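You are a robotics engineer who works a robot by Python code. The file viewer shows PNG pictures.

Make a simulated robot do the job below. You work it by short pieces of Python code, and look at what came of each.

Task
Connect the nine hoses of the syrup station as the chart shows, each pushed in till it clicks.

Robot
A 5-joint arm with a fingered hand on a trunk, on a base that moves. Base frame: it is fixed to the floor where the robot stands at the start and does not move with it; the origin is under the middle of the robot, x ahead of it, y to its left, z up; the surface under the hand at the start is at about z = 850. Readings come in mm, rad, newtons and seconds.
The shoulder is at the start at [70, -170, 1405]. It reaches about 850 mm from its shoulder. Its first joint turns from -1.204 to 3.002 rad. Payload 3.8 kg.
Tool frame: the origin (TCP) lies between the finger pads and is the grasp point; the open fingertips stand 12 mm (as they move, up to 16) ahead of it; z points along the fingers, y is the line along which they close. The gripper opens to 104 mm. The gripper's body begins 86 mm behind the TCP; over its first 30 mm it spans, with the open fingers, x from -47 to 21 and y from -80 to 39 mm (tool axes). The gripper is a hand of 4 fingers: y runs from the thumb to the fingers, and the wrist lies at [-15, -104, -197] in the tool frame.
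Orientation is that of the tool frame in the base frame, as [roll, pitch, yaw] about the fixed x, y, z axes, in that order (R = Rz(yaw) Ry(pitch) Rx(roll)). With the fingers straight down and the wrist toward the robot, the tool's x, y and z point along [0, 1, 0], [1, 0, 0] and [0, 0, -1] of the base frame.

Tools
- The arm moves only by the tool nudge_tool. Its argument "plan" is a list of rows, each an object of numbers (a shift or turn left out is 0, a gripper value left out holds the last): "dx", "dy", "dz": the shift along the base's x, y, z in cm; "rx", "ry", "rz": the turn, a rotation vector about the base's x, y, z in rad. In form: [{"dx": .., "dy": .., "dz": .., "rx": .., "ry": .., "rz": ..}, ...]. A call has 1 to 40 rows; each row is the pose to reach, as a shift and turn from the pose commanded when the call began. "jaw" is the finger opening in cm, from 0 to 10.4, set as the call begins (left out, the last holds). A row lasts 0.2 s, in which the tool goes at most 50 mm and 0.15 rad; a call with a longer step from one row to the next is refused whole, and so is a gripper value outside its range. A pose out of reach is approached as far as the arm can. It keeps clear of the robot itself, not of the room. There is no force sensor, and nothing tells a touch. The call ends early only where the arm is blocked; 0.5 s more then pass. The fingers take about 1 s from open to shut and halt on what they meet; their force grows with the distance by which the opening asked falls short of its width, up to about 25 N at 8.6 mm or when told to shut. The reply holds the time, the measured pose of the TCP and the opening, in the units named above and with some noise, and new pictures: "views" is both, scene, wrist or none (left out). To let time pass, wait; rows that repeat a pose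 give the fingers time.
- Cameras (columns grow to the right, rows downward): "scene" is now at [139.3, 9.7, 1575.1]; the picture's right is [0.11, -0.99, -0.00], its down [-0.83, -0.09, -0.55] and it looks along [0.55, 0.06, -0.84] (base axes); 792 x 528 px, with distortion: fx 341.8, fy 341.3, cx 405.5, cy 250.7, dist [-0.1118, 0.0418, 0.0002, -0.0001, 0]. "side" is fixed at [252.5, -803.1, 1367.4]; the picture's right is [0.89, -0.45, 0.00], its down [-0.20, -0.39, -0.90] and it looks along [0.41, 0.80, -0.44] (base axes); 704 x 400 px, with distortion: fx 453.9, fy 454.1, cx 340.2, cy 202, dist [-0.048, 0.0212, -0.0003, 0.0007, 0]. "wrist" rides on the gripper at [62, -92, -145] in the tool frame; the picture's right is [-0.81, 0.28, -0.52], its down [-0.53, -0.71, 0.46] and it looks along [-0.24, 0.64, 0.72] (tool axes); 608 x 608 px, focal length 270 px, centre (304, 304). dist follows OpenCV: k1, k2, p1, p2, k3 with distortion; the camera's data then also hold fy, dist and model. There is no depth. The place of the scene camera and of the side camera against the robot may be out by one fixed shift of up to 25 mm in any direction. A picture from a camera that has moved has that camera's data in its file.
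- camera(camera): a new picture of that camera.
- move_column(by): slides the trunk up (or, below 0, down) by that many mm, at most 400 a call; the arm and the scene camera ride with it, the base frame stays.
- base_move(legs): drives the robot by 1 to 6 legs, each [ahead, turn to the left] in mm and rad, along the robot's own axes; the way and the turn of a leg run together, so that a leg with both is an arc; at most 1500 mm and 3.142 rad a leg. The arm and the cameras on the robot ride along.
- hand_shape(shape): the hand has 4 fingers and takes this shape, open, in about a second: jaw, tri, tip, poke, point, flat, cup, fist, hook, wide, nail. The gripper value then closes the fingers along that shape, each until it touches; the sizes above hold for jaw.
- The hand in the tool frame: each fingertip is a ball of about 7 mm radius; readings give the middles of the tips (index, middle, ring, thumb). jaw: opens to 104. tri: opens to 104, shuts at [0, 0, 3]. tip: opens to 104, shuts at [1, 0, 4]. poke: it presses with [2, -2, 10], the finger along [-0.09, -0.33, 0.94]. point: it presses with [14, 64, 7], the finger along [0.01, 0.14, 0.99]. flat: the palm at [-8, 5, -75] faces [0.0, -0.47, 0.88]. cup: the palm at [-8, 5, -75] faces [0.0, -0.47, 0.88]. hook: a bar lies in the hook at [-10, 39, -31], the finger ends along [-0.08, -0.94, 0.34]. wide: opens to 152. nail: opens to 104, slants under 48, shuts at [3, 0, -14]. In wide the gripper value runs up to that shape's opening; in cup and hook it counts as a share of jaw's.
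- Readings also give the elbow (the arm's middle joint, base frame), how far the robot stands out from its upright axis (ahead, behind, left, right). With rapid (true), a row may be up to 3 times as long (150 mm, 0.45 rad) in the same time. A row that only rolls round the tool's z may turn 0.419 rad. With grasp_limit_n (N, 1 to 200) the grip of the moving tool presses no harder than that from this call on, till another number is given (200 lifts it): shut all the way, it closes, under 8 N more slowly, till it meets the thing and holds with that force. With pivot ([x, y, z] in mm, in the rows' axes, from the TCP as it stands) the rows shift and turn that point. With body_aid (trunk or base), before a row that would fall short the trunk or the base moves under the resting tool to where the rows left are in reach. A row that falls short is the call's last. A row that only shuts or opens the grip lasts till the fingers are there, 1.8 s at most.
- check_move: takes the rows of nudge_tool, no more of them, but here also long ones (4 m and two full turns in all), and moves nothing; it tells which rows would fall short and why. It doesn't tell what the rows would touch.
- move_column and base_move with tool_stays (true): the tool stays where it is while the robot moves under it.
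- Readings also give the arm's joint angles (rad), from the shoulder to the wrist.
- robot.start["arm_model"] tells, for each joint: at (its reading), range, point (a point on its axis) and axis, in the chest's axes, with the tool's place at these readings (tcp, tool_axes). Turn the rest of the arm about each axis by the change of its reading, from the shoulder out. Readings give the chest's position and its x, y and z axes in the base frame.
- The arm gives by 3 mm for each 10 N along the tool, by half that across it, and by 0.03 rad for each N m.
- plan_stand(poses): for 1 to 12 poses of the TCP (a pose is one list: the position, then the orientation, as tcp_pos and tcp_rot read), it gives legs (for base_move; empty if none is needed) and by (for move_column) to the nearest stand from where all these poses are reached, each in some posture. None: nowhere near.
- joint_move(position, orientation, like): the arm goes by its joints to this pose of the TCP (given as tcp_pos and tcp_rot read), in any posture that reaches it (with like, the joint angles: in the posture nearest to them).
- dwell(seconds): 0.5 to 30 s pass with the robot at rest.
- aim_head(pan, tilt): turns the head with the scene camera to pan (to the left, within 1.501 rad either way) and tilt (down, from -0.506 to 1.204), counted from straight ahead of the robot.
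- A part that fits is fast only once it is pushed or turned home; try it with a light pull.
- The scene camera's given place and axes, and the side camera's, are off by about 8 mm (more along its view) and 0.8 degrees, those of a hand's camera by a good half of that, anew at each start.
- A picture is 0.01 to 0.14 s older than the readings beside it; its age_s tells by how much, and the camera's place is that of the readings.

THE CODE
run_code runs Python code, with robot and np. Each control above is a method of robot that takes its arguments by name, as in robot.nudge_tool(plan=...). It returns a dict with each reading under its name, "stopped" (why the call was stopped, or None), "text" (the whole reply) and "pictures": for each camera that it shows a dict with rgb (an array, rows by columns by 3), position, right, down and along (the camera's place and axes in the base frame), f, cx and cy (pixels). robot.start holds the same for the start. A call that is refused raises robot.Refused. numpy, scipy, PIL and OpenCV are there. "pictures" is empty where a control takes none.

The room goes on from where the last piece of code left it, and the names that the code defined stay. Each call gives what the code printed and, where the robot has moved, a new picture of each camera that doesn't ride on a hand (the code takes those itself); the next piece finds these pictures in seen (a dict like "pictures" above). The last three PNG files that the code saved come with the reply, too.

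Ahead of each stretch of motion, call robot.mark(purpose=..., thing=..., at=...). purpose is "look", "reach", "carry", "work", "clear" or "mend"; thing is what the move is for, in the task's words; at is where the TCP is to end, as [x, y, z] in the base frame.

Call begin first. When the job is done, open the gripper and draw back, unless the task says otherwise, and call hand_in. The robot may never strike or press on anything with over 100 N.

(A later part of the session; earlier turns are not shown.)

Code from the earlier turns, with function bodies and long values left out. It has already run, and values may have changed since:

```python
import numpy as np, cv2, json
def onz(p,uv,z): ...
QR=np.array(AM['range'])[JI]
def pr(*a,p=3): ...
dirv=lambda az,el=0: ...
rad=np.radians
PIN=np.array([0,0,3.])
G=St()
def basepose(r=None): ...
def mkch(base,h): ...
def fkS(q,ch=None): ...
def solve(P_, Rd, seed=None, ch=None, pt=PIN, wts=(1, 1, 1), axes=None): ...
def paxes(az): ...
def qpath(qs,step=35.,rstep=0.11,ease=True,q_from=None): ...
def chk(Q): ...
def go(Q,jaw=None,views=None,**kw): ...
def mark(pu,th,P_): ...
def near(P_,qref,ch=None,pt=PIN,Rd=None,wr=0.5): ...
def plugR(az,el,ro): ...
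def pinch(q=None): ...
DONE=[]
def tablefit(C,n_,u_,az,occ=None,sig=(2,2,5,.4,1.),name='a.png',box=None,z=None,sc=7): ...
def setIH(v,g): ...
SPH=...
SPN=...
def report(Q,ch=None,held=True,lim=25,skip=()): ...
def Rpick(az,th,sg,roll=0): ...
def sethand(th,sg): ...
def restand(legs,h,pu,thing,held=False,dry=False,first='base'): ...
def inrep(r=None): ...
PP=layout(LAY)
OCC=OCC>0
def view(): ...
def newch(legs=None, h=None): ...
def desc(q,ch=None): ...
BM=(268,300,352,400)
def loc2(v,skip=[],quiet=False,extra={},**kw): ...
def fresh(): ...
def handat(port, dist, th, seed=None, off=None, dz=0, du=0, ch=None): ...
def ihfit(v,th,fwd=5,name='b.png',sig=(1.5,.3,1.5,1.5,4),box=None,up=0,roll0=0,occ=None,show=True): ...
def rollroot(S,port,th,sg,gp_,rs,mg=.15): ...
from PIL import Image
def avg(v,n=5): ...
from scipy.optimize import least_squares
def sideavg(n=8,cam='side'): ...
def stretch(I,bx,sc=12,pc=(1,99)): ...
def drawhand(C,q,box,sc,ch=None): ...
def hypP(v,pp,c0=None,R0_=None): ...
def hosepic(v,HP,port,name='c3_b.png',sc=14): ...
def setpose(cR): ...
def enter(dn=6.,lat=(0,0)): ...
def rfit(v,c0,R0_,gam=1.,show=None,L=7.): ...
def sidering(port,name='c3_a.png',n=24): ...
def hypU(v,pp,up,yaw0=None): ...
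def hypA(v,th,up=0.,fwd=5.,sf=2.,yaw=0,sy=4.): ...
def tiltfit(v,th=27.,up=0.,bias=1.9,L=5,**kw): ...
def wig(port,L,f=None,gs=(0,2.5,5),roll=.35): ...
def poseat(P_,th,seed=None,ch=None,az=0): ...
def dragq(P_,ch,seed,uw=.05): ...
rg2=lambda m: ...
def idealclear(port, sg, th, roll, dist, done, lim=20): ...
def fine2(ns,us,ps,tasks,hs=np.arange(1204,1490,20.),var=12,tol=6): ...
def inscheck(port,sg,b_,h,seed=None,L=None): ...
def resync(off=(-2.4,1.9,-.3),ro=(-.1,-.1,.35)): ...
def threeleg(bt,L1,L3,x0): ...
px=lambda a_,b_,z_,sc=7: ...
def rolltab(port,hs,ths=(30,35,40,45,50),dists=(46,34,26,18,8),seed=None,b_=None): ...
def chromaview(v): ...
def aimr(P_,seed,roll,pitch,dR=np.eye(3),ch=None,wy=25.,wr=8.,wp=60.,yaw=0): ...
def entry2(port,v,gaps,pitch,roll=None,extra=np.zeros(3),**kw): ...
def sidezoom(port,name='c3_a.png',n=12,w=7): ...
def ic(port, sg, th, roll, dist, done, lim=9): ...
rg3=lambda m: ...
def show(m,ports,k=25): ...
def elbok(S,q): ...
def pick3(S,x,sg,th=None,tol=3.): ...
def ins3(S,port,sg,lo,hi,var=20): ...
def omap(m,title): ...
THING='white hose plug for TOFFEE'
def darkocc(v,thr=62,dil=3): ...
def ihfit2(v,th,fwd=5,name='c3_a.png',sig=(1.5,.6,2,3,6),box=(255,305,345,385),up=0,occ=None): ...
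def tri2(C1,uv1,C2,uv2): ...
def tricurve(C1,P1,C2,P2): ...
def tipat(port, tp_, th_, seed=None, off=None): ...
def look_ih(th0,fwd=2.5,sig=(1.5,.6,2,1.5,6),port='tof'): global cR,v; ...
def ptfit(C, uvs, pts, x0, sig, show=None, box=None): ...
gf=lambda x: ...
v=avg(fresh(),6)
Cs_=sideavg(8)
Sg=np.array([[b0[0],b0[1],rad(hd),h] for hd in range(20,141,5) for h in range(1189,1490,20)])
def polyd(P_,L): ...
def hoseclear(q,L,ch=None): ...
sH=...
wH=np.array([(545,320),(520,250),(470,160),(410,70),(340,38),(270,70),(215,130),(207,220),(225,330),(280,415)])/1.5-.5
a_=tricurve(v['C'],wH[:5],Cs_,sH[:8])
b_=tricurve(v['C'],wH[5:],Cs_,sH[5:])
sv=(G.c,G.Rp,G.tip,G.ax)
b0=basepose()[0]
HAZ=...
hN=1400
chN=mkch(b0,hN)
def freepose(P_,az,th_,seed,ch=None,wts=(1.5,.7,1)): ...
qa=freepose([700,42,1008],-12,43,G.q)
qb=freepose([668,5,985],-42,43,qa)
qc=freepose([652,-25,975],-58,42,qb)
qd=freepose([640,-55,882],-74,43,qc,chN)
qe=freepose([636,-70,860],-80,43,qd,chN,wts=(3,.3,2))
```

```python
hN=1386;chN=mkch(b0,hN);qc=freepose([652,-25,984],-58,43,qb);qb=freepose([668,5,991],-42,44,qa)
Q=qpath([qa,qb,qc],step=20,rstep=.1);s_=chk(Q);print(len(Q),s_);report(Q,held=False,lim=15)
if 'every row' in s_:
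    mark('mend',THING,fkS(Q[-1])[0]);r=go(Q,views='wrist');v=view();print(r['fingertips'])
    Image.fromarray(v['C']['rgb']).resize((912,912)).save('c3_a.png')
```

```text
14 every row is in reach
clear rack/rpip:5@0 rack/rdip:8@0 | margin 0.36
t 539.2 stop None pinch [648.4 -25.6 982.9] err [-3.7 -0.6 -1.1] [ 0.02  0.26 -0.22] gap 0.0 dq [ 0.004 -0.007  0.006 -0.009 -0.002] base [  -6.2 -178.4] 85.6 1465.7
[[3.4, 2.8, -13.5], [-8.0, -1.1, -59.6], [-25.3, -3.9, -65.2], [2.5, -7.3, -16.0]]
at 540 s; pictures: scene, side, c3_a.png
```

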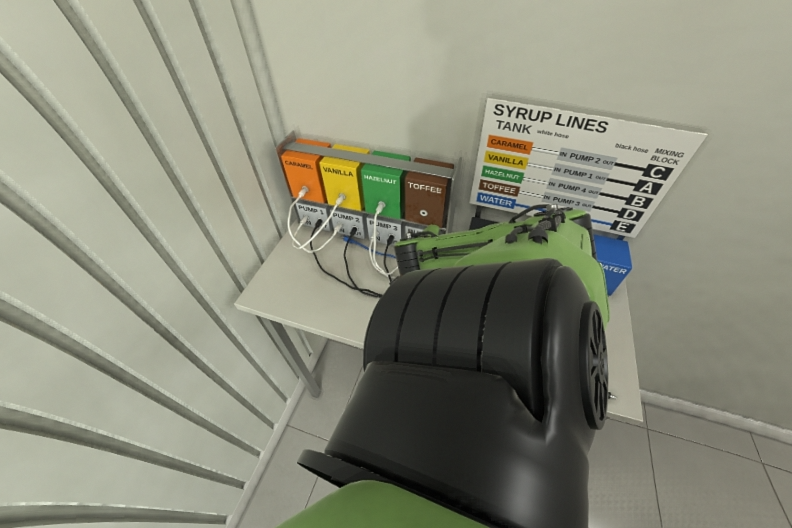

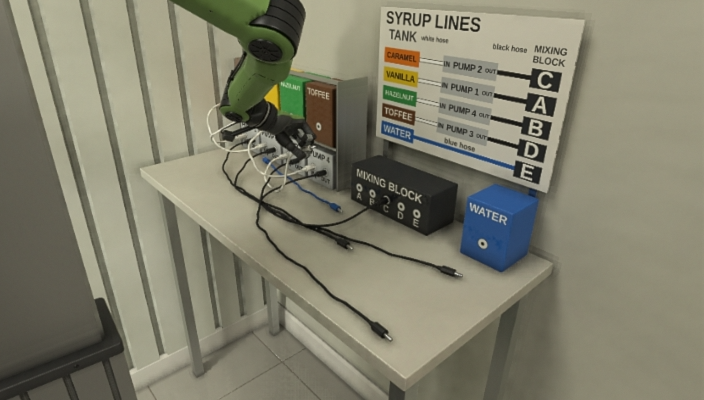

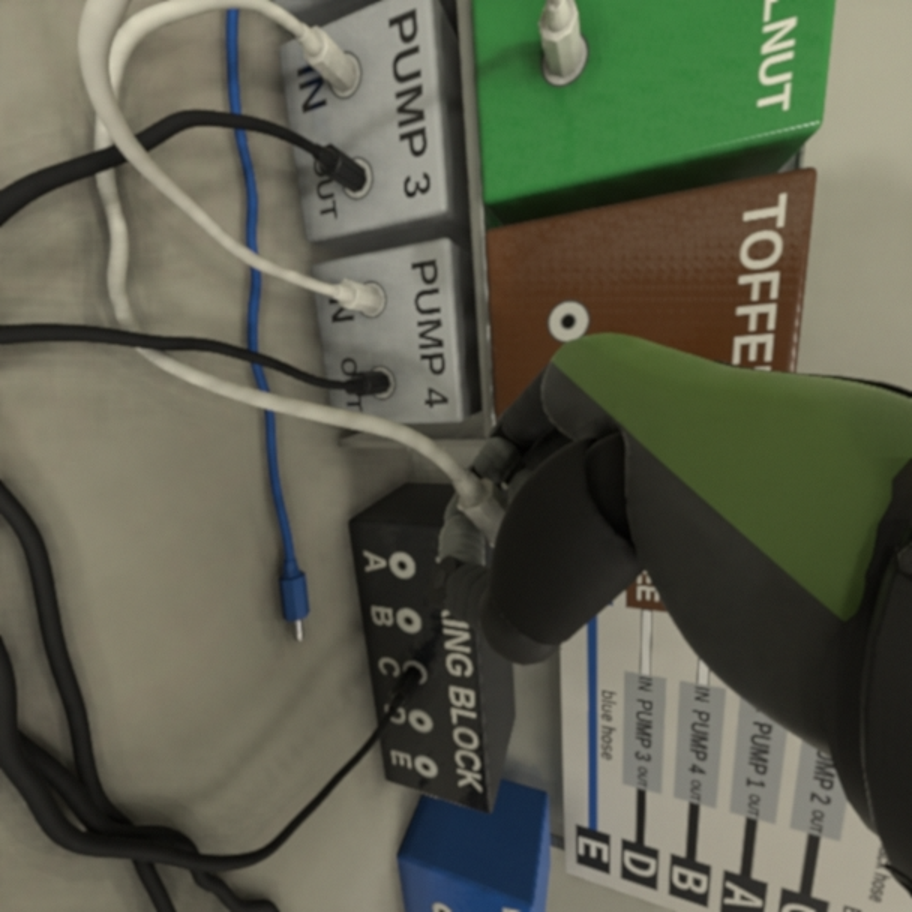

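```python
restand(None,hN,'mend',THING);newch(h=hN)
qd=freepose([641,-55,880],-74,43,G.q);qe=freepose([637,-70,859.3],-80,43,qd,wts=(3,.3,2));print(desc(qd));print(desc(qe))
Q=qpath([qd,qe],step=16,rstep=.1);s_=chk(Q);print(len(Q),s_);report(Q,held=False,lim=8)
if 'every row' in s_:
    mark('mend',THING,fkS(Q[-1])[0]);r=go(Q,views='wrist');v=loc2(view());print(r['fingertips'])
    Image.fromarray(v['C']['rgb']).resize((912,912)).save('c3_a.png')
```

```text
restand clear {'4out': (26, 'ipip')} end [  -6.25 -178.36] 85.6
t 541.7 stop None pinch [648.4 -26.1 904.4] err [ -3.6  -1.1 -79.7] [ 0.09  0.26 -0.  ] gap 0.0 dq [ 0.002 -0.005  0.006 -0.005 -0.002] base [  -6.2 -178.4] 85.6 1465.7
stand [  -6.2 -178.4] 85.6 1387.6 raw [  -5.4 -180.7 1387.6]
q [-0.42  0.89  1.39 -1.43  1.14] pinch [641. -55. 880.] az -73 el 0 roll -2 cam [505.  51. 935.] wrist [ 506.   22. 1022.] elbow [ 426. -202. 1180.]
q [-0.37  0.84  1.29 -1.42  1.18] pinch [637. -70. 859.] az -80 el 0 roll -1 cam [513.  48. 916.] wrist [ 512.   18. 1003.] elbow [ 415. -196. 1165.]
7 every row is in reach
clear table/itip:2@6 table/ttip:2@6 table/tip2:2@6 table/idip:7@6 | margin 0.58
t 543.9 stop None pinch [634.  -68.3 859.4] err [-3.   1.7  0. ] [ 0.24  0.12 -0.15] gap 0.0 dq [ 0.004 -0.004  0.008 -0.009  0.001] base [  -6.2 -178.4] 85.6 1387.6
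marks p4b p4m maxres 0.02 d [ 0.  -0.3 -0.   0.1  0.  -0.2] pinch [634.  -68.1 858.8] off [-3.   1.9 -0.5]
[[3.5, 2.9, -13.6], [-9.0, -1.6, -59.7], [-25.3, -3.9, -65.2], [2.5, -7.3, -16.0]]
at 544 s; pictures: scene, side, c3_a.png
```

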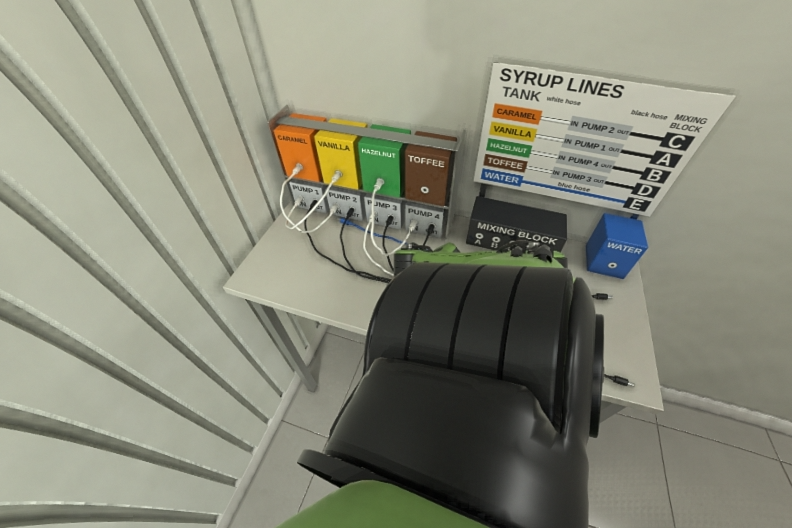

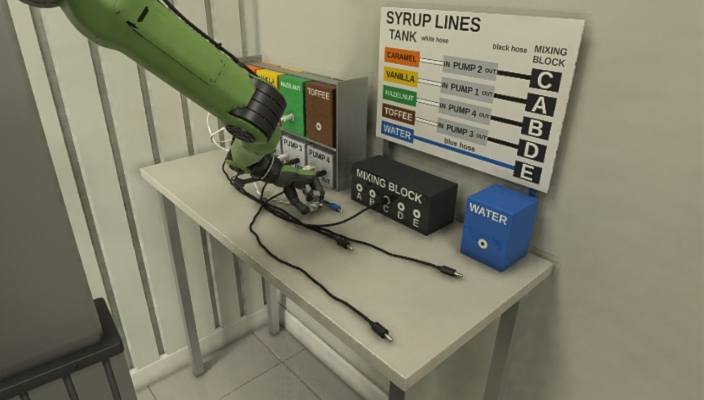

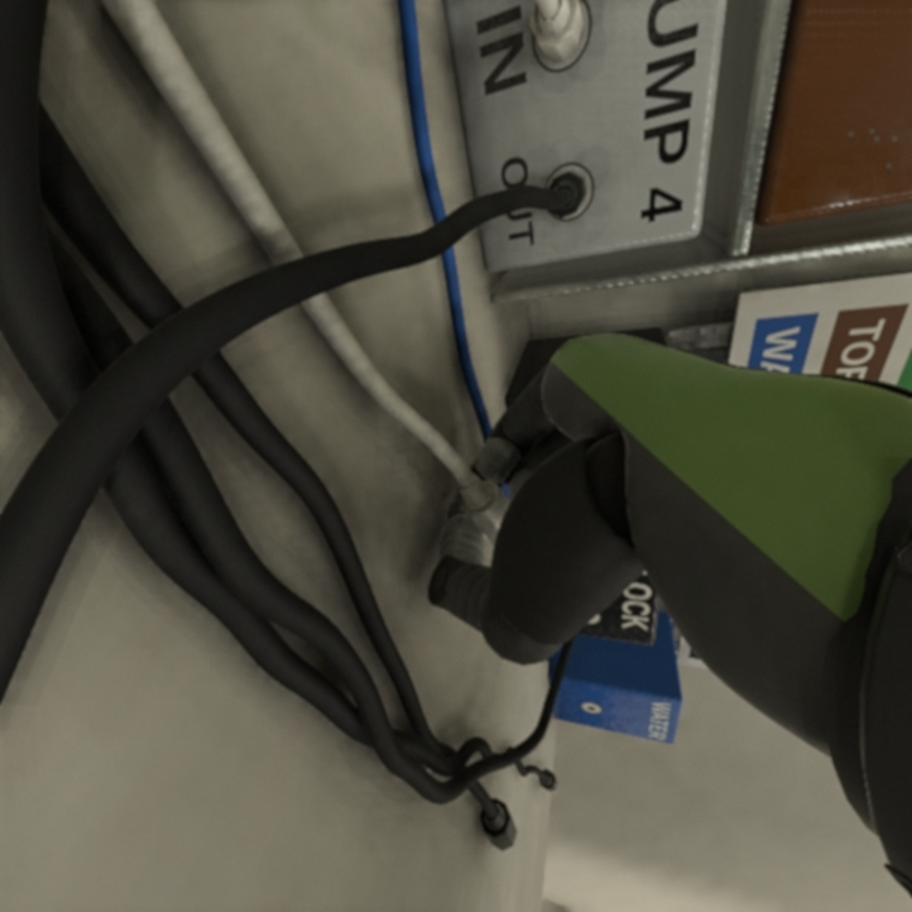

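```python
q1=near(pinch(G.q)-11*dirv(rad(-80))+[0,0,-.3],G.q,wr=2)
Q=np.array([G.q,G.q,(G.q+q1)/2,q1]);print(chk(Q))
mark('mend',THING,fkS(Q[-1])[0]);r=go(Q,jaw=2.5,grasp_limit_n=200,views='wrist');v=avg(loc2(view()),3);Tp,TR=v['T']
ft=np.array(r['fingertips']);tp=[Tp+TR@ft[i] for i in(0,3)];pr(tp,p=1);mid=(tp[0]+tp[1])/2
x,g=tablefit(v['C'],*(mid+4*dirv(rad(-80)))[:2],-80,OCC,box=BM,name='c3_a.png',z=858.2,sig=(2,2.5,5,.4,1),sc=7)
A=plugR(rad(x[2]),0,0);pr('tips-plug (fwd,left,up)',A.T@(mid-g[0]),p=1)
```

```text
every row is in reach
t 547.0 stop None pinch [631.4 -57.6 856.9] err [-3.7  1.6 -2.1] [ 0.03  0.35 -0.22] gap 17.9 dq [ 0.006 -0.006  0.002 -0.005 -0.001] base [  -6.2 -178.4] 85.6 1387.6
marks p4b p4m p4i maxres 0.07 d [ 0.2 -1.1 -0.1 -0.1  0.1 -0.7] pinch [631.8 -58.8 856.7] off [-3.3  0.4 -2.3]
[array([646.5, -55.6, 857.8]), array([617.7, -60. , 859.2])]
table fit [638.7 -58.4 -91.7 859.1  -1.7   0.5] 106.2
tips-plug (fwd,left,up) [-0.4 -6.6 -0.6]
at 548 s; pictures: scene, side, c3_a.png
```

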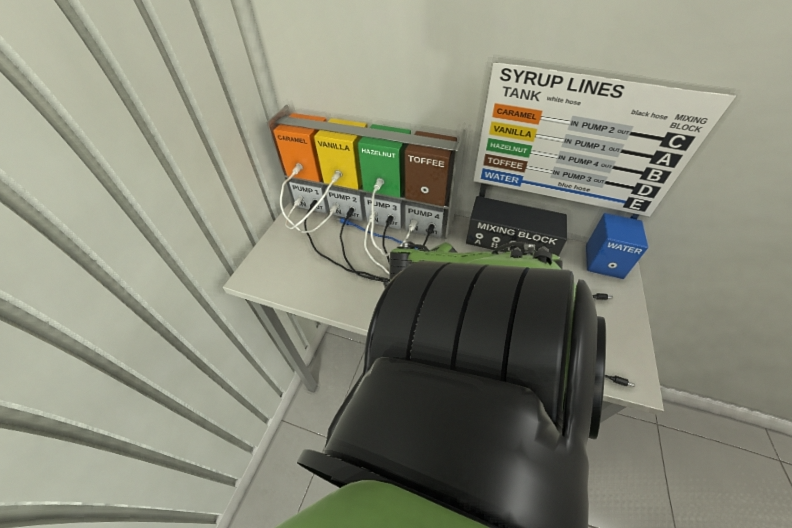

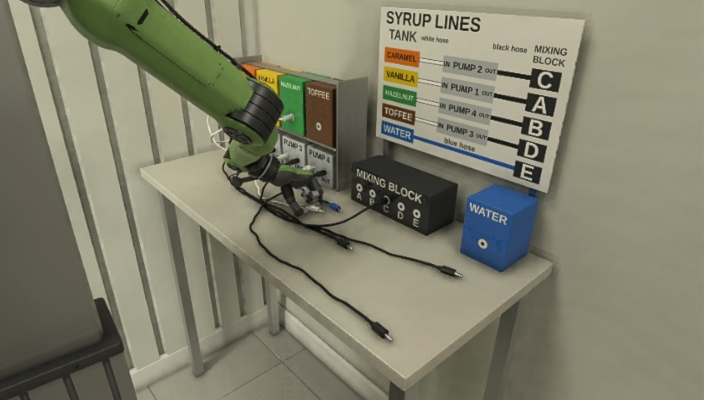

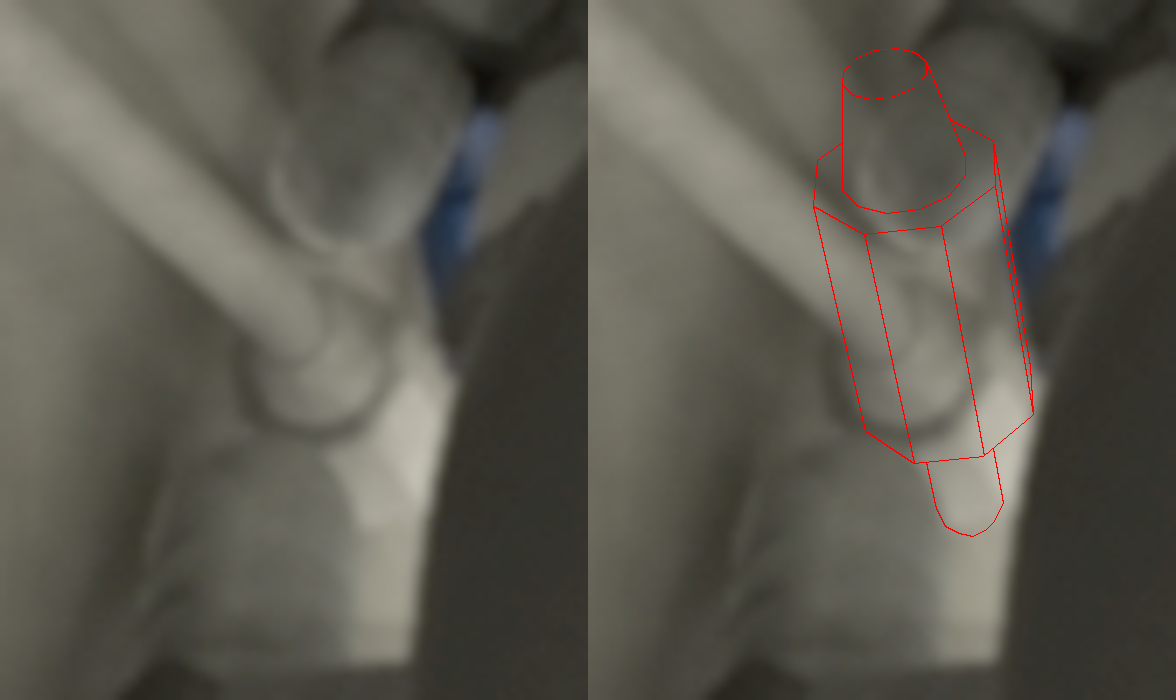

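```python
v=avg(fresh(),4);Tp,TR=v['T'];uv=np.array([BM[0]+320/7-.5,BM[1]+365/7-.5]);p=onz(v['C'],uv,858.2);print(p)
best=None
for az0 in (-62,-72):
    c_=p+12.75*dirv(rad(az0));x,g=tablefit(v['C'],c_[0],c_[1],az0,OCC,box=BM,name='c3_a.png' if az0==-62 else 'c3_b.png',z=858.2,sig=(1,1,4,.3,1),sc=7)
print(Tp+TR@PIN)
```

```text
marks p4b p4m p4i maxres 0.05 d [ 0.2 -0.9  0.2  0.3 -0.  -0.6] pinch [631.8 -58.3 857. ] off [-3.3  0.8 -2. ]
[633.69 -62.07 858.2 ]
table fit [639.3 -73.1 -64.7 858.1   0.1   0.5] 75.9
table fit [638.2 -73.4 -68.4 858.2   0.1   0.4] 74.3
[631.76 -58.35 856.96]
at 548 s; pictures: c3_a.png, c3_b.png
```

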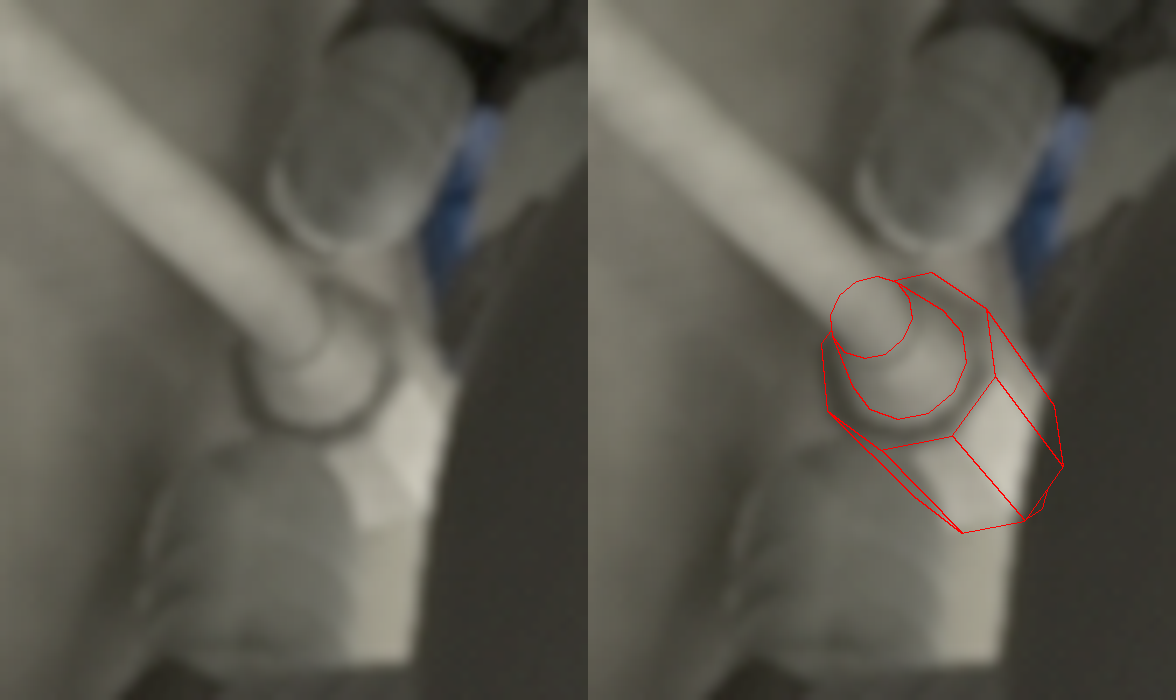

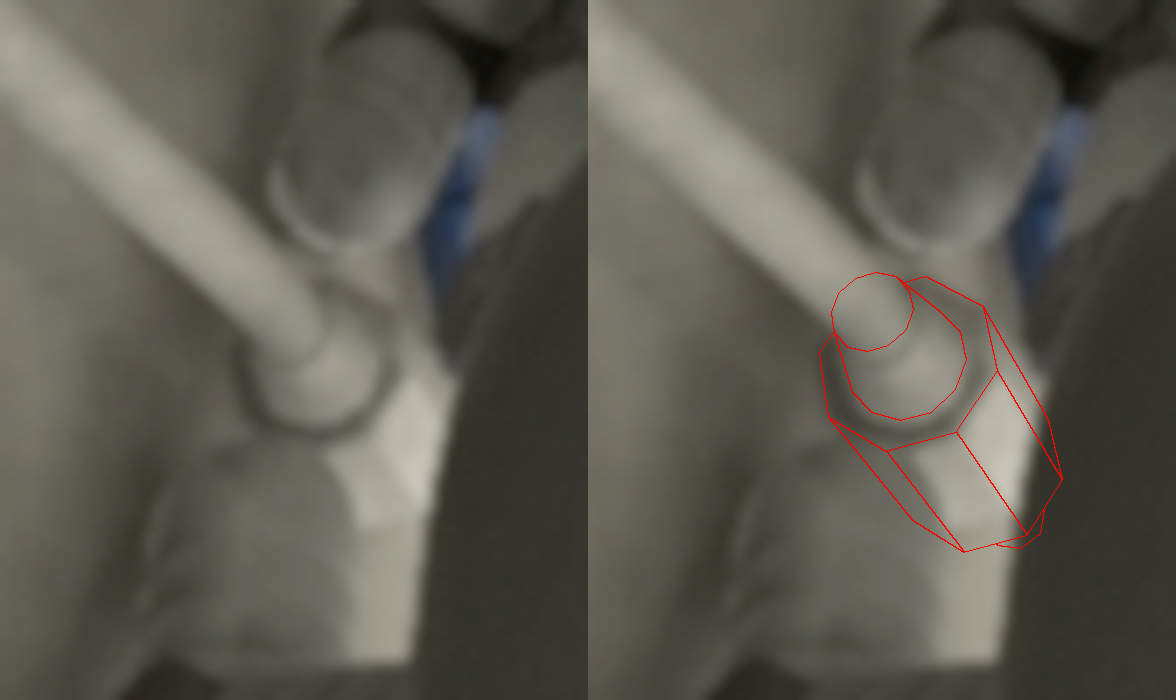

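```python
xw=np.array([639.5,-73.2,-64.]);P_=np.r_[xw[:2],858.3]-5.5*dirv(rad(-64));off=np.array([-3.2,.9,-1.2])
q,e,d=solve(P_-off,Rpick(-71,40,-1,-3),G.q,axes=paxes(rad(-71)),wts=(3,.3,2));print(desc(q),e.round(1))
qm=near((pinch(G.q)+pinch(q))/2+[0,0,1.5],(q+G.q)/2,wr=2)
Q=np.array([qm,q]);print(chk(Q));report(Q,held=False,lim=6)
mark('reach',THING,fkS(Q[-1])[0]);r=go(Q,views='wrist');v=avg(loc2(view()),3);Tp,TR=v['T']
ft=np.array(r['fingertips']);tp=[Tp+TR@ft[i] for i in(0,3)];pr(tp,p=1);mid=(tp[0]+tp[1])/2
x,g=tablefit(v['C'],*xw,OCC,box=BM,name='c3_a.png',z=858.2,sig=(.8,.8,2.5,.3,.7),sc=7)
A=plugR(rad(x[2]),0,0);pr('tips-plug (fwd,left,up)',A.T@(mid-g[0]),'PIN',A.T@(Tp+TR@PIN-g[0]),p=1)
```

```text
q [-0.52  0.89  1.39 -1.27  1.26] pinch [640. -69. 860.] az -71 el -5 roll -2 cam [501.  24. 926.] wrist [ 504.  -13. 1010.] elbow [ 426. -221. 1189.] [-0.  -2.5 -0. ]
every row is in reach
clear table/ttip:2@1 table/tip2:2@1 table/itip:3@1 | margin 0.63
t 548.4 stop None pinch [636.4 -69.5 857.6] err [-3.9 -0.3 -2. ] [ 0.23  0.27 -0.06] gap 24.3 dq [ 0.001 -0.005  0.006 -0.004  0.002] base [  -6.2 -178.4] 85.6 1387.6
marks p4b p4m p4i maxres 0.06 d [ 0.3 -0.7 -0.1 -0.1  0.1 -0.6] pinch [637.2 -69.1 857.7] off [-3.1  0.1 -1.8]
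[array([655.8, -62.5, 858.1]), array([620.9, -75. , 859.8])]
table fit [639.  -71.7 -62.8 857.7  -0.    0.2] 115.2
tips-plug (fwd,left,up) [-3.   0.8  1.2] PIN [-3.2 -0.4 -0. ]
at 548 s; pictures: scene, side, c3_a.png
```

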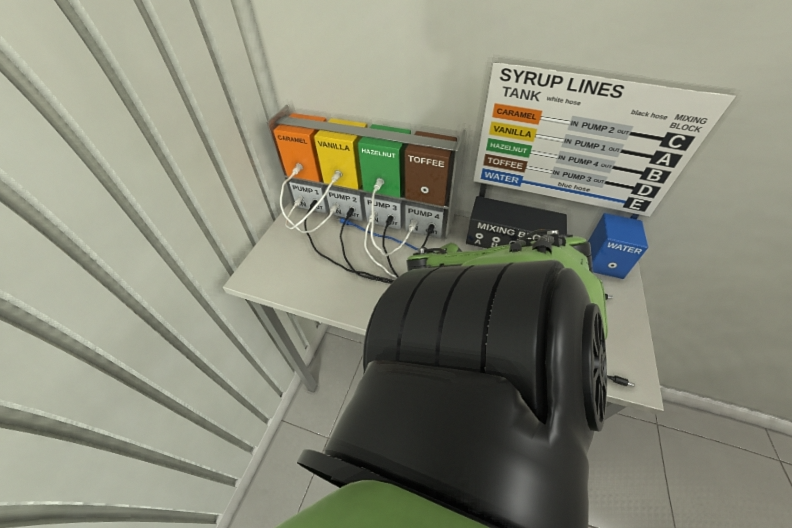

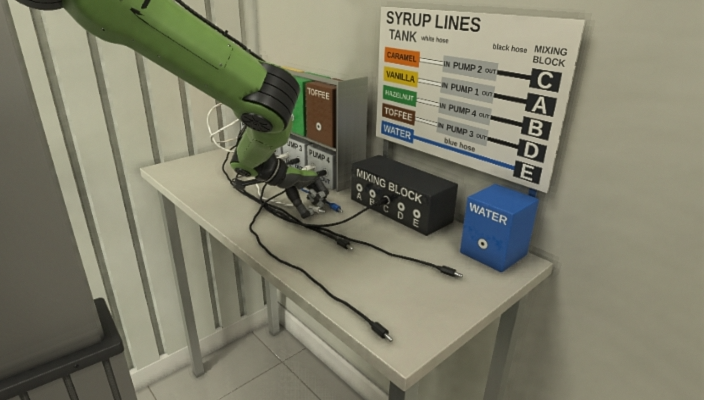

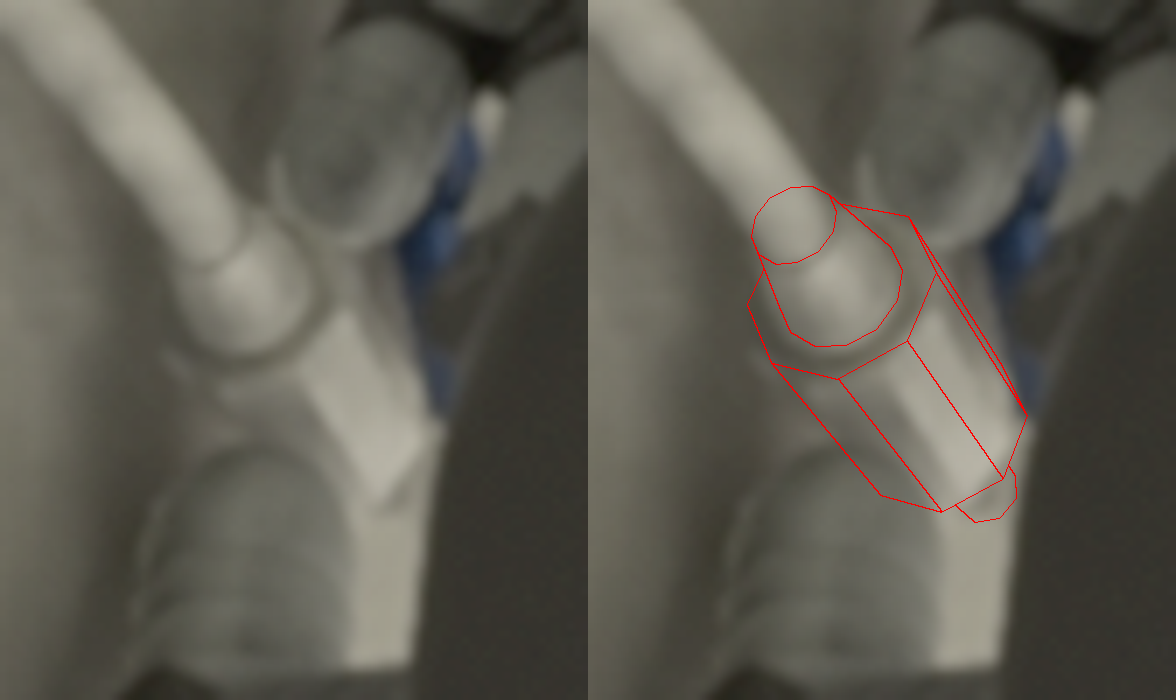

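```python
q=near(pinch(G.q)-1.8*dirv(rad(-64))+[0,0,.1],G.q,wr=2)
mark('reach',THING,fkS(q)[0]);r=go([q]*3,jaw=0,grasp_limit_n=6,views='wrist');v=avg(loc2(view()),3);Tp,TR=v['T']
ft=np.array(r['fingertips']);tp=[Tp+TR@ft[i] for i in(0,3)];pr(tp,p=1);print(r['fingertips'])
x=ihfit(v,37.5,fwd=5.5,name='c3_a.png',sig=(1.2,.3,.8,1.5,2));print(desc(G.q),(Tp+TR@G.c).round(1))
```

```text
t 549.5 stop None pinch [635.7 -67.2 858.2] err [-3.9  0.3 -1.5] [ 0.31  0.23 -0.06] gap 13.5 dq [ 0.001 -0.003  0.007 -0.005  0.005] base [  -6.2 -178.4] 85.6 1387.6
marks p4b p4m p4i maxres 0.12 d [ 0.4 -1.2 -0.4 -0.4  0.2 -0.8] pinch [637.1 -67.4 857.8] off [-2.4  0.1 -1.8]
[array([650.8, -63.2, 858.5]), array([624.8, -71. , 858.4])]
[[2.7, 13.0, -14.1], [-7.2, -4.1, -50.4], [-24.4, -7.9, -58.1], [2.7, -14.1, -15.6]]
ih fit [-3.2  0.2  0.8 -2.4  1.6  0.5] 124
plug centre vs tips (fwd,left,up) [ 2.4 -0.4  0.5] yaw -1.3 theta 35.6 tip dist 27.1
q [-0.51  0.89  1.4  -1.27  1.26] pinch [640. -68. 860.] az -74 el 1 roll -2 cam [500.  25. 926.] wrist [ 504.  -11. 1010.] elbow [ 426. -221. 1188.] [638.1 -69.6 859. ]
at 550 s; pictures: scene, side, c3_a.png
```

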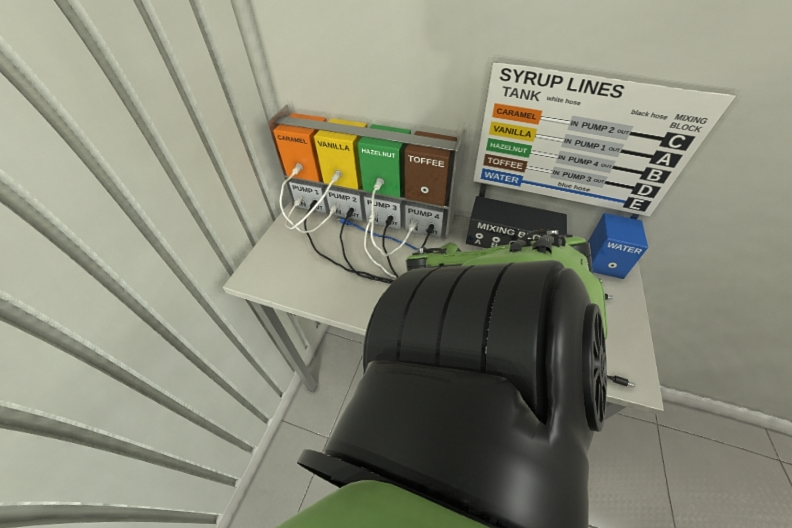

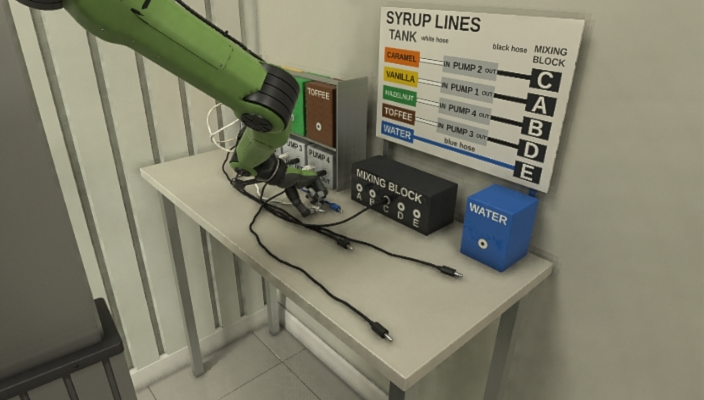

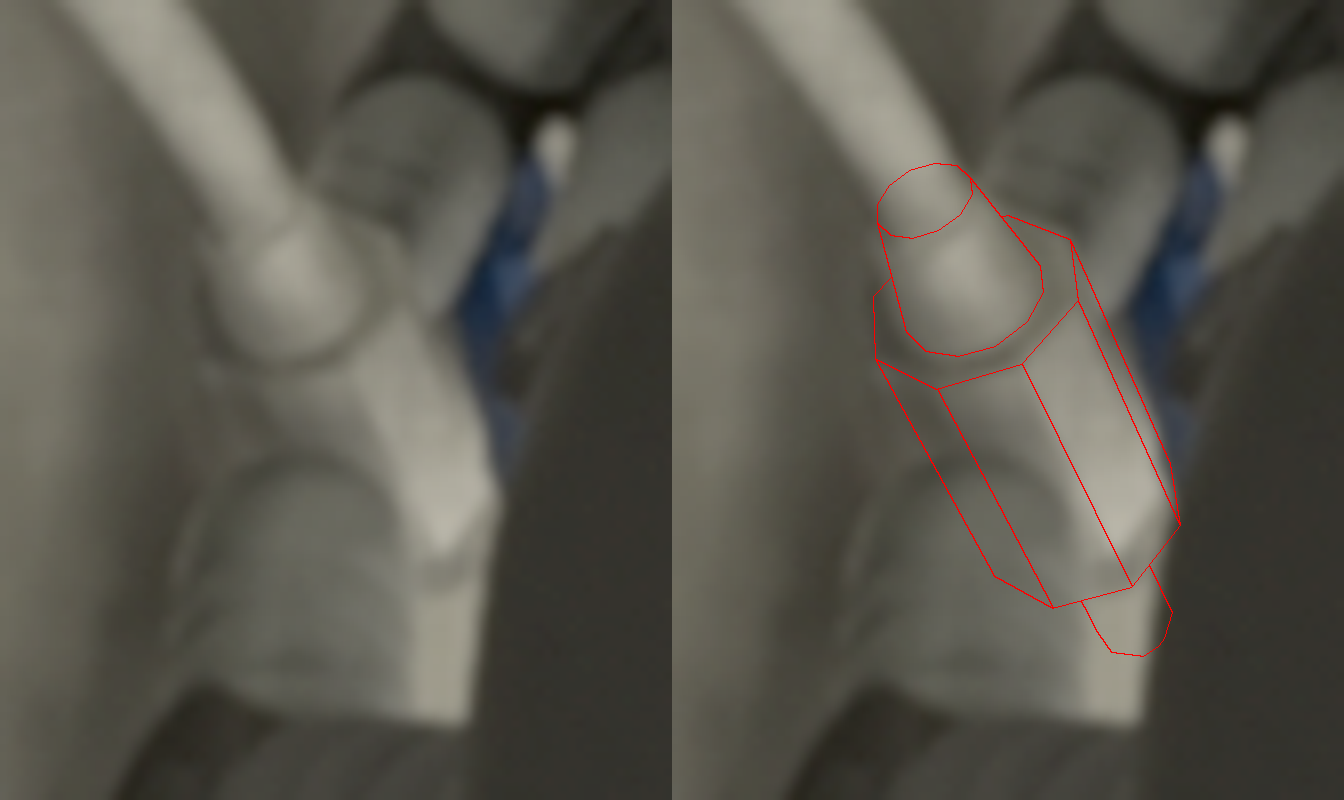

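```python
mid=(tp[0]+tp[1])/2
for az0 in (-65,-69):
    x,g=tablefit(v['C'],639,-71.5,az0,OCC,box=BM,name='c3_a.png',z=858.4,sig=(.8,.8,2,.4,.7),sc=8)
    A=plugR(rad(x[2]),0,0);pr('plug-tips (fwd,left,up)',A.T@(g[0]-mid),p=1)
```

```text
table fit [640.8 -69.1 -67.6 857.6  -1.    0.5] 131.3
plug-tips (fwd,left,up) [ 3.   2.  -0.9]
table fit [640.1 -69.2 -69.7 857.9  -1.    0.5] 135.9
plug-tips (fwd,left,up) [ 2.7  1.5 -0.6]
at 550 s; pictures: c3_a.png
```

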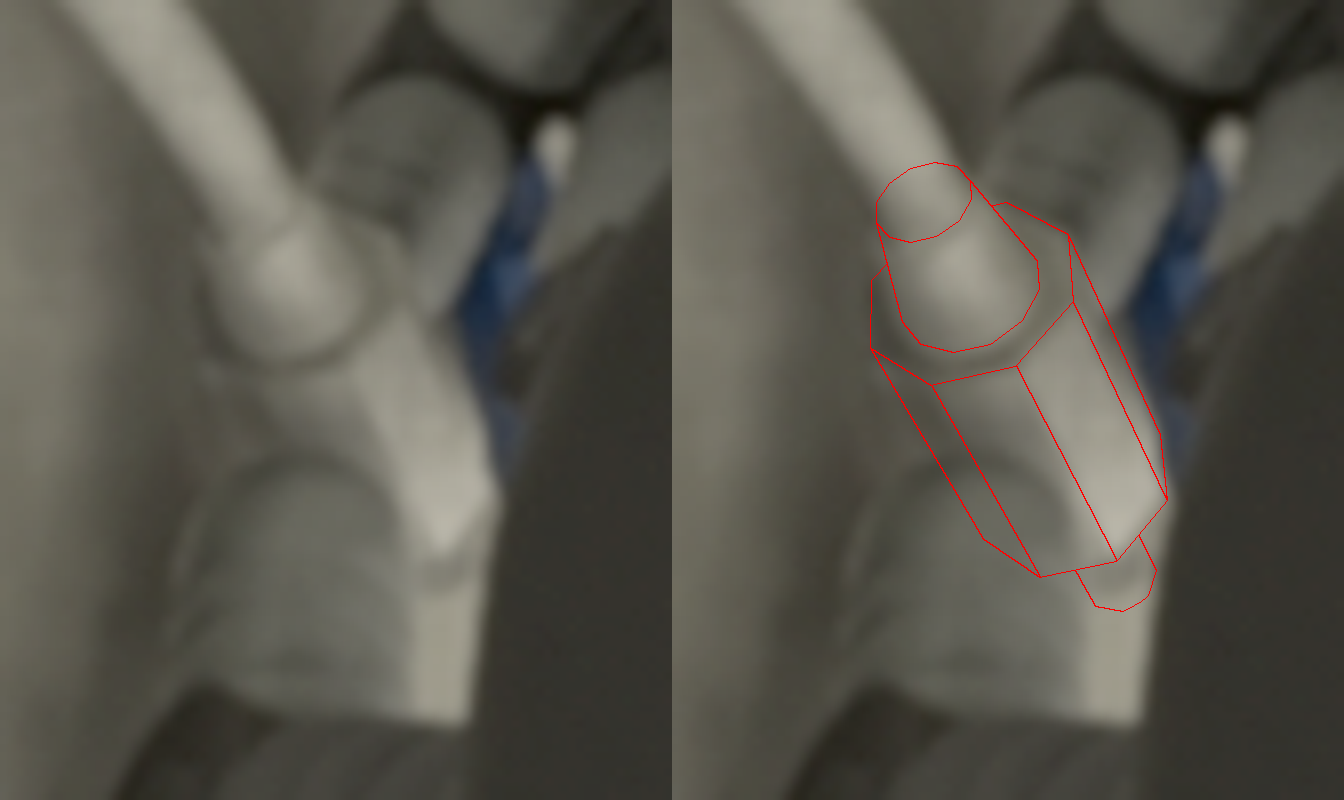

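```python
setIH(v,(mid+2.5*dirv(rad(-69))+[0,0,0],plugR(rad(-70),0,.5)));inrep()
S_=np.array([[*basepose()[0],basepose()[1]]]);ra,qa=rollroot(S_,'tof',40,-1,10,np.arange(27,110,7.)*-1);OFFp=np.array([-2.5,0,0.])
qE=handat('tof',48,38,qa[0]);print(ra,desc(qE))
def hosedir(P_):
    t=np.clip((P_[2]-860)/120,0,1);X=np.array([612,25,856])*(1-t)+np.array([632,48,895])*t;d=P_-X;return d/np.linalg.norm(d)
def theq(q,ch=None):
    p_,R=fkS(q,ch);d=R.T@hosedir(p_+R@PIN);return np.degrees(np.arctan2(d[2],-d[0])),np.hypot(d[0],d[2])
def show_path(Q):
    for q in Q:
        p_,R=fkS(q);P_=SPH[:,:3]@R.T+p_;t_,m=theq(q);print(desc(q).split('cam')[0],'| th_eq %d (%.2f) low %d'%(t_,m,(P_[:,2]-SPH[:,3]).min()),hoseclear(q,HAZ),hoseclear(q,K4P))
K4P=np.array([[713,27,895],[665,40,897],[630,50,895],[590,50,885],[540,30,860]],float)
q0=G.q.copy();W_=[[642,-60,885],[648,-42,920],[660,-12,960],[676,24,995]];vs=[]
for P_,t in zip(W_,(.1,.28,.52,.78)):
    qr=q0*(1-t)+qE*t
    def f(q):
        p_,R=fkS(q);t_,m=theq(q);return np.r_[(p_+R@PIN-P_)*.5,6*(q-qr),.25*m*(t_-38)]
    vs.append(least_squares(f,qr,bounds=(QR[:,0]+.12,QR[:,1]-.12)).x)
Q=qpath(vs+[qE],step=24,rstep=.13);print(len(Q));show_path(Q[::2]);show_path(Q[-1:]);report(Q[2:],lim=15)
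```

```text
plug centre vs tips (fwd,left,up) [2.5 0.2 0. ] yaw 3.3 theta 37.2 tip dist 27.1
[87.29] q [ 0.38  0.86  0.88 -1.66 -1.19] pinch [ 703.   53. 1015.] az 0 el 0 roll 80 cam [ 569.  107. 1123.] wrist [ 604.  190. 1141.] elbow [ 432.  -32. 1192.]
18
q [-0.51  0.9   1.4  -1.29  1.21] pinch [640. -67. 864.] az -68 el 2 roll -1  | th_eq 35 (1.00) low 856 (81, 'imcp') (43, 'imcp')
q [-0.45  0.9   1.41 -1.39  0.97] pinch [642. -60. 884.] az -63 el 11 roll 3  | th_eq 37 (0.99) low 875 (69, 'imcp') (34, 'imcp')
q [-0.35  0.9   1.39 -1.51  0.66] pinch [646. -49. 909.] az -57 el 20 roll 12  | th_eq 38 (0.97) low 897 (57, 'imcp') (28, 'imcp')
q [-0.23  0.89  1.34 -1.59  0.35] pinch [651. -34. 931.] az -47 el 26 roll 23  | th_eq 36 (0.95) low 912 (48, 'imcp') (21, 'ipip')
q [-0.12  0.88  1.27 -1.65  0.03] pinch [657. -20. 951.] az -36 el 27 roll 35  | th_eq 36 (0.90) low 919 (38, 'palm2') (21, 'ipip')
q [-0.02  0.87  1.21 -1.68 -0.27] pinch [663.  -5. 967.] az -25 el 24 roll 47  | th_eq 36 (0.82) low 926 (28, 'palm') (27, 'ipip')
q [ 0.06  0.86  1.16 -1.7  -0.56] pinch [667.   8. 981.] az -14 el 18 roll 60  | th_eq 39 (0.70) low 933 (19, 'palm') (33, 'ipip')
q [ 0.18  0.86  1.07 -1.71 -0.87] pinch [678.  27. 998.] az -5 el 10 roll 72  | th_eq 32 (0.59) low 946 (11, 'palm') (49, 'ipip')
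q [ 0.34  0.86  0.91 -1.67 -1.14] pinch [ 699.   49. 1012.] az 0 el 1 roll 80  | th_eq 21 (0.55) low 961 (12, 'palm') (72, 'ipip')
q [ 0.38  0.86  0.88 -1.66 -1.19] pinch [ 703.   53. 1015.] az 0 el 0 roll 80  | th_eq 19 (0.54) low 965 (13, 'palm') (77, 'ipip')
clear rack/ntip:14@15 | margin 0.3
at 550 s; pictures: none, as the robot has not moved
```

```python
qE=handat('tof',48,42,qE);Q=np.array([G.q]+list(qpath(vs+[qE],step=24,rstep=.13)));s_=chk(Q);print(len(Q),s_);show_path(Q[-1:])
if 'every row' in s_:
    mark('carry',THING,fkS(Q[-1])[0]);r=go(Q,jaw=0,grasp_limit_n=14,views='wrist');v=avg(loc2(view()),3);print(r['fingertips'])
    Image.fromarray(v['C']['rgb']).resize((912,912)).save('c3_b.png');x=ihfit(v,33,fwd=3,name='c3_a.png',sig=(1.2,.3,1,1.5,4))
    Tp,TR=v['T'];print('tip-port',(Tp+TR@G.tip-PP['tof']).round(1),np.degrees(np.arcsin(TR@G.ax))[1:].round(1))
    Cs_=sideavg(6);Image.fromarray(stretch(Cs_['avg'],(260,95,345,190),10,(0,100))).save('c3_c.png')
```

```text
19 every row is in reach
q [ 0.33  0.86  0.94 -1.66 -1.23] pinch [ 703.   53. 1015.] az 4 el 0 roll 82  | th_eq 25 (0.53) low 964 (13, 'palm') (75, 'ipip')
t 554.0 stop None pinch [ 699.2   52.2 1013.1] err [-3.9 -1.1 -2.2] [ 0.06 -0.17 -0.29] gap 9.9 dq [-0.008 -0.004  0.015 -0.012  0.013] base [  -6.2 -178.4] 85.6 1387.6
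marks A B D E m0 m1 m2 maxres 0.28 d [ 0.4 -0.2  0.1  0.1 -1.2  0.2] pinch [ 699.5   52.6 1012.4] off [-3.6 -0.5 -3.1]
[[4.9, 11.2, -14.0], [-8.1, -3.4, -59.3], [-24.7, -3.9, -64.6], [1.4, -14.4, -15.1]]
ih fit [-2.6  0.1  0.9 -1.7  0.9  0.6] 152
plug centre vs tips (fwd,left,up) [ 0.6 -0.   0.9] yaw -3.9 theta 32.2 tip dist 25.9
tip-port [-21.4   5.2  -2.5] [9.6 0. ]
at 554 s; pictures: scene, side, c3_b.png, c3_a.png, c3_c.png
```

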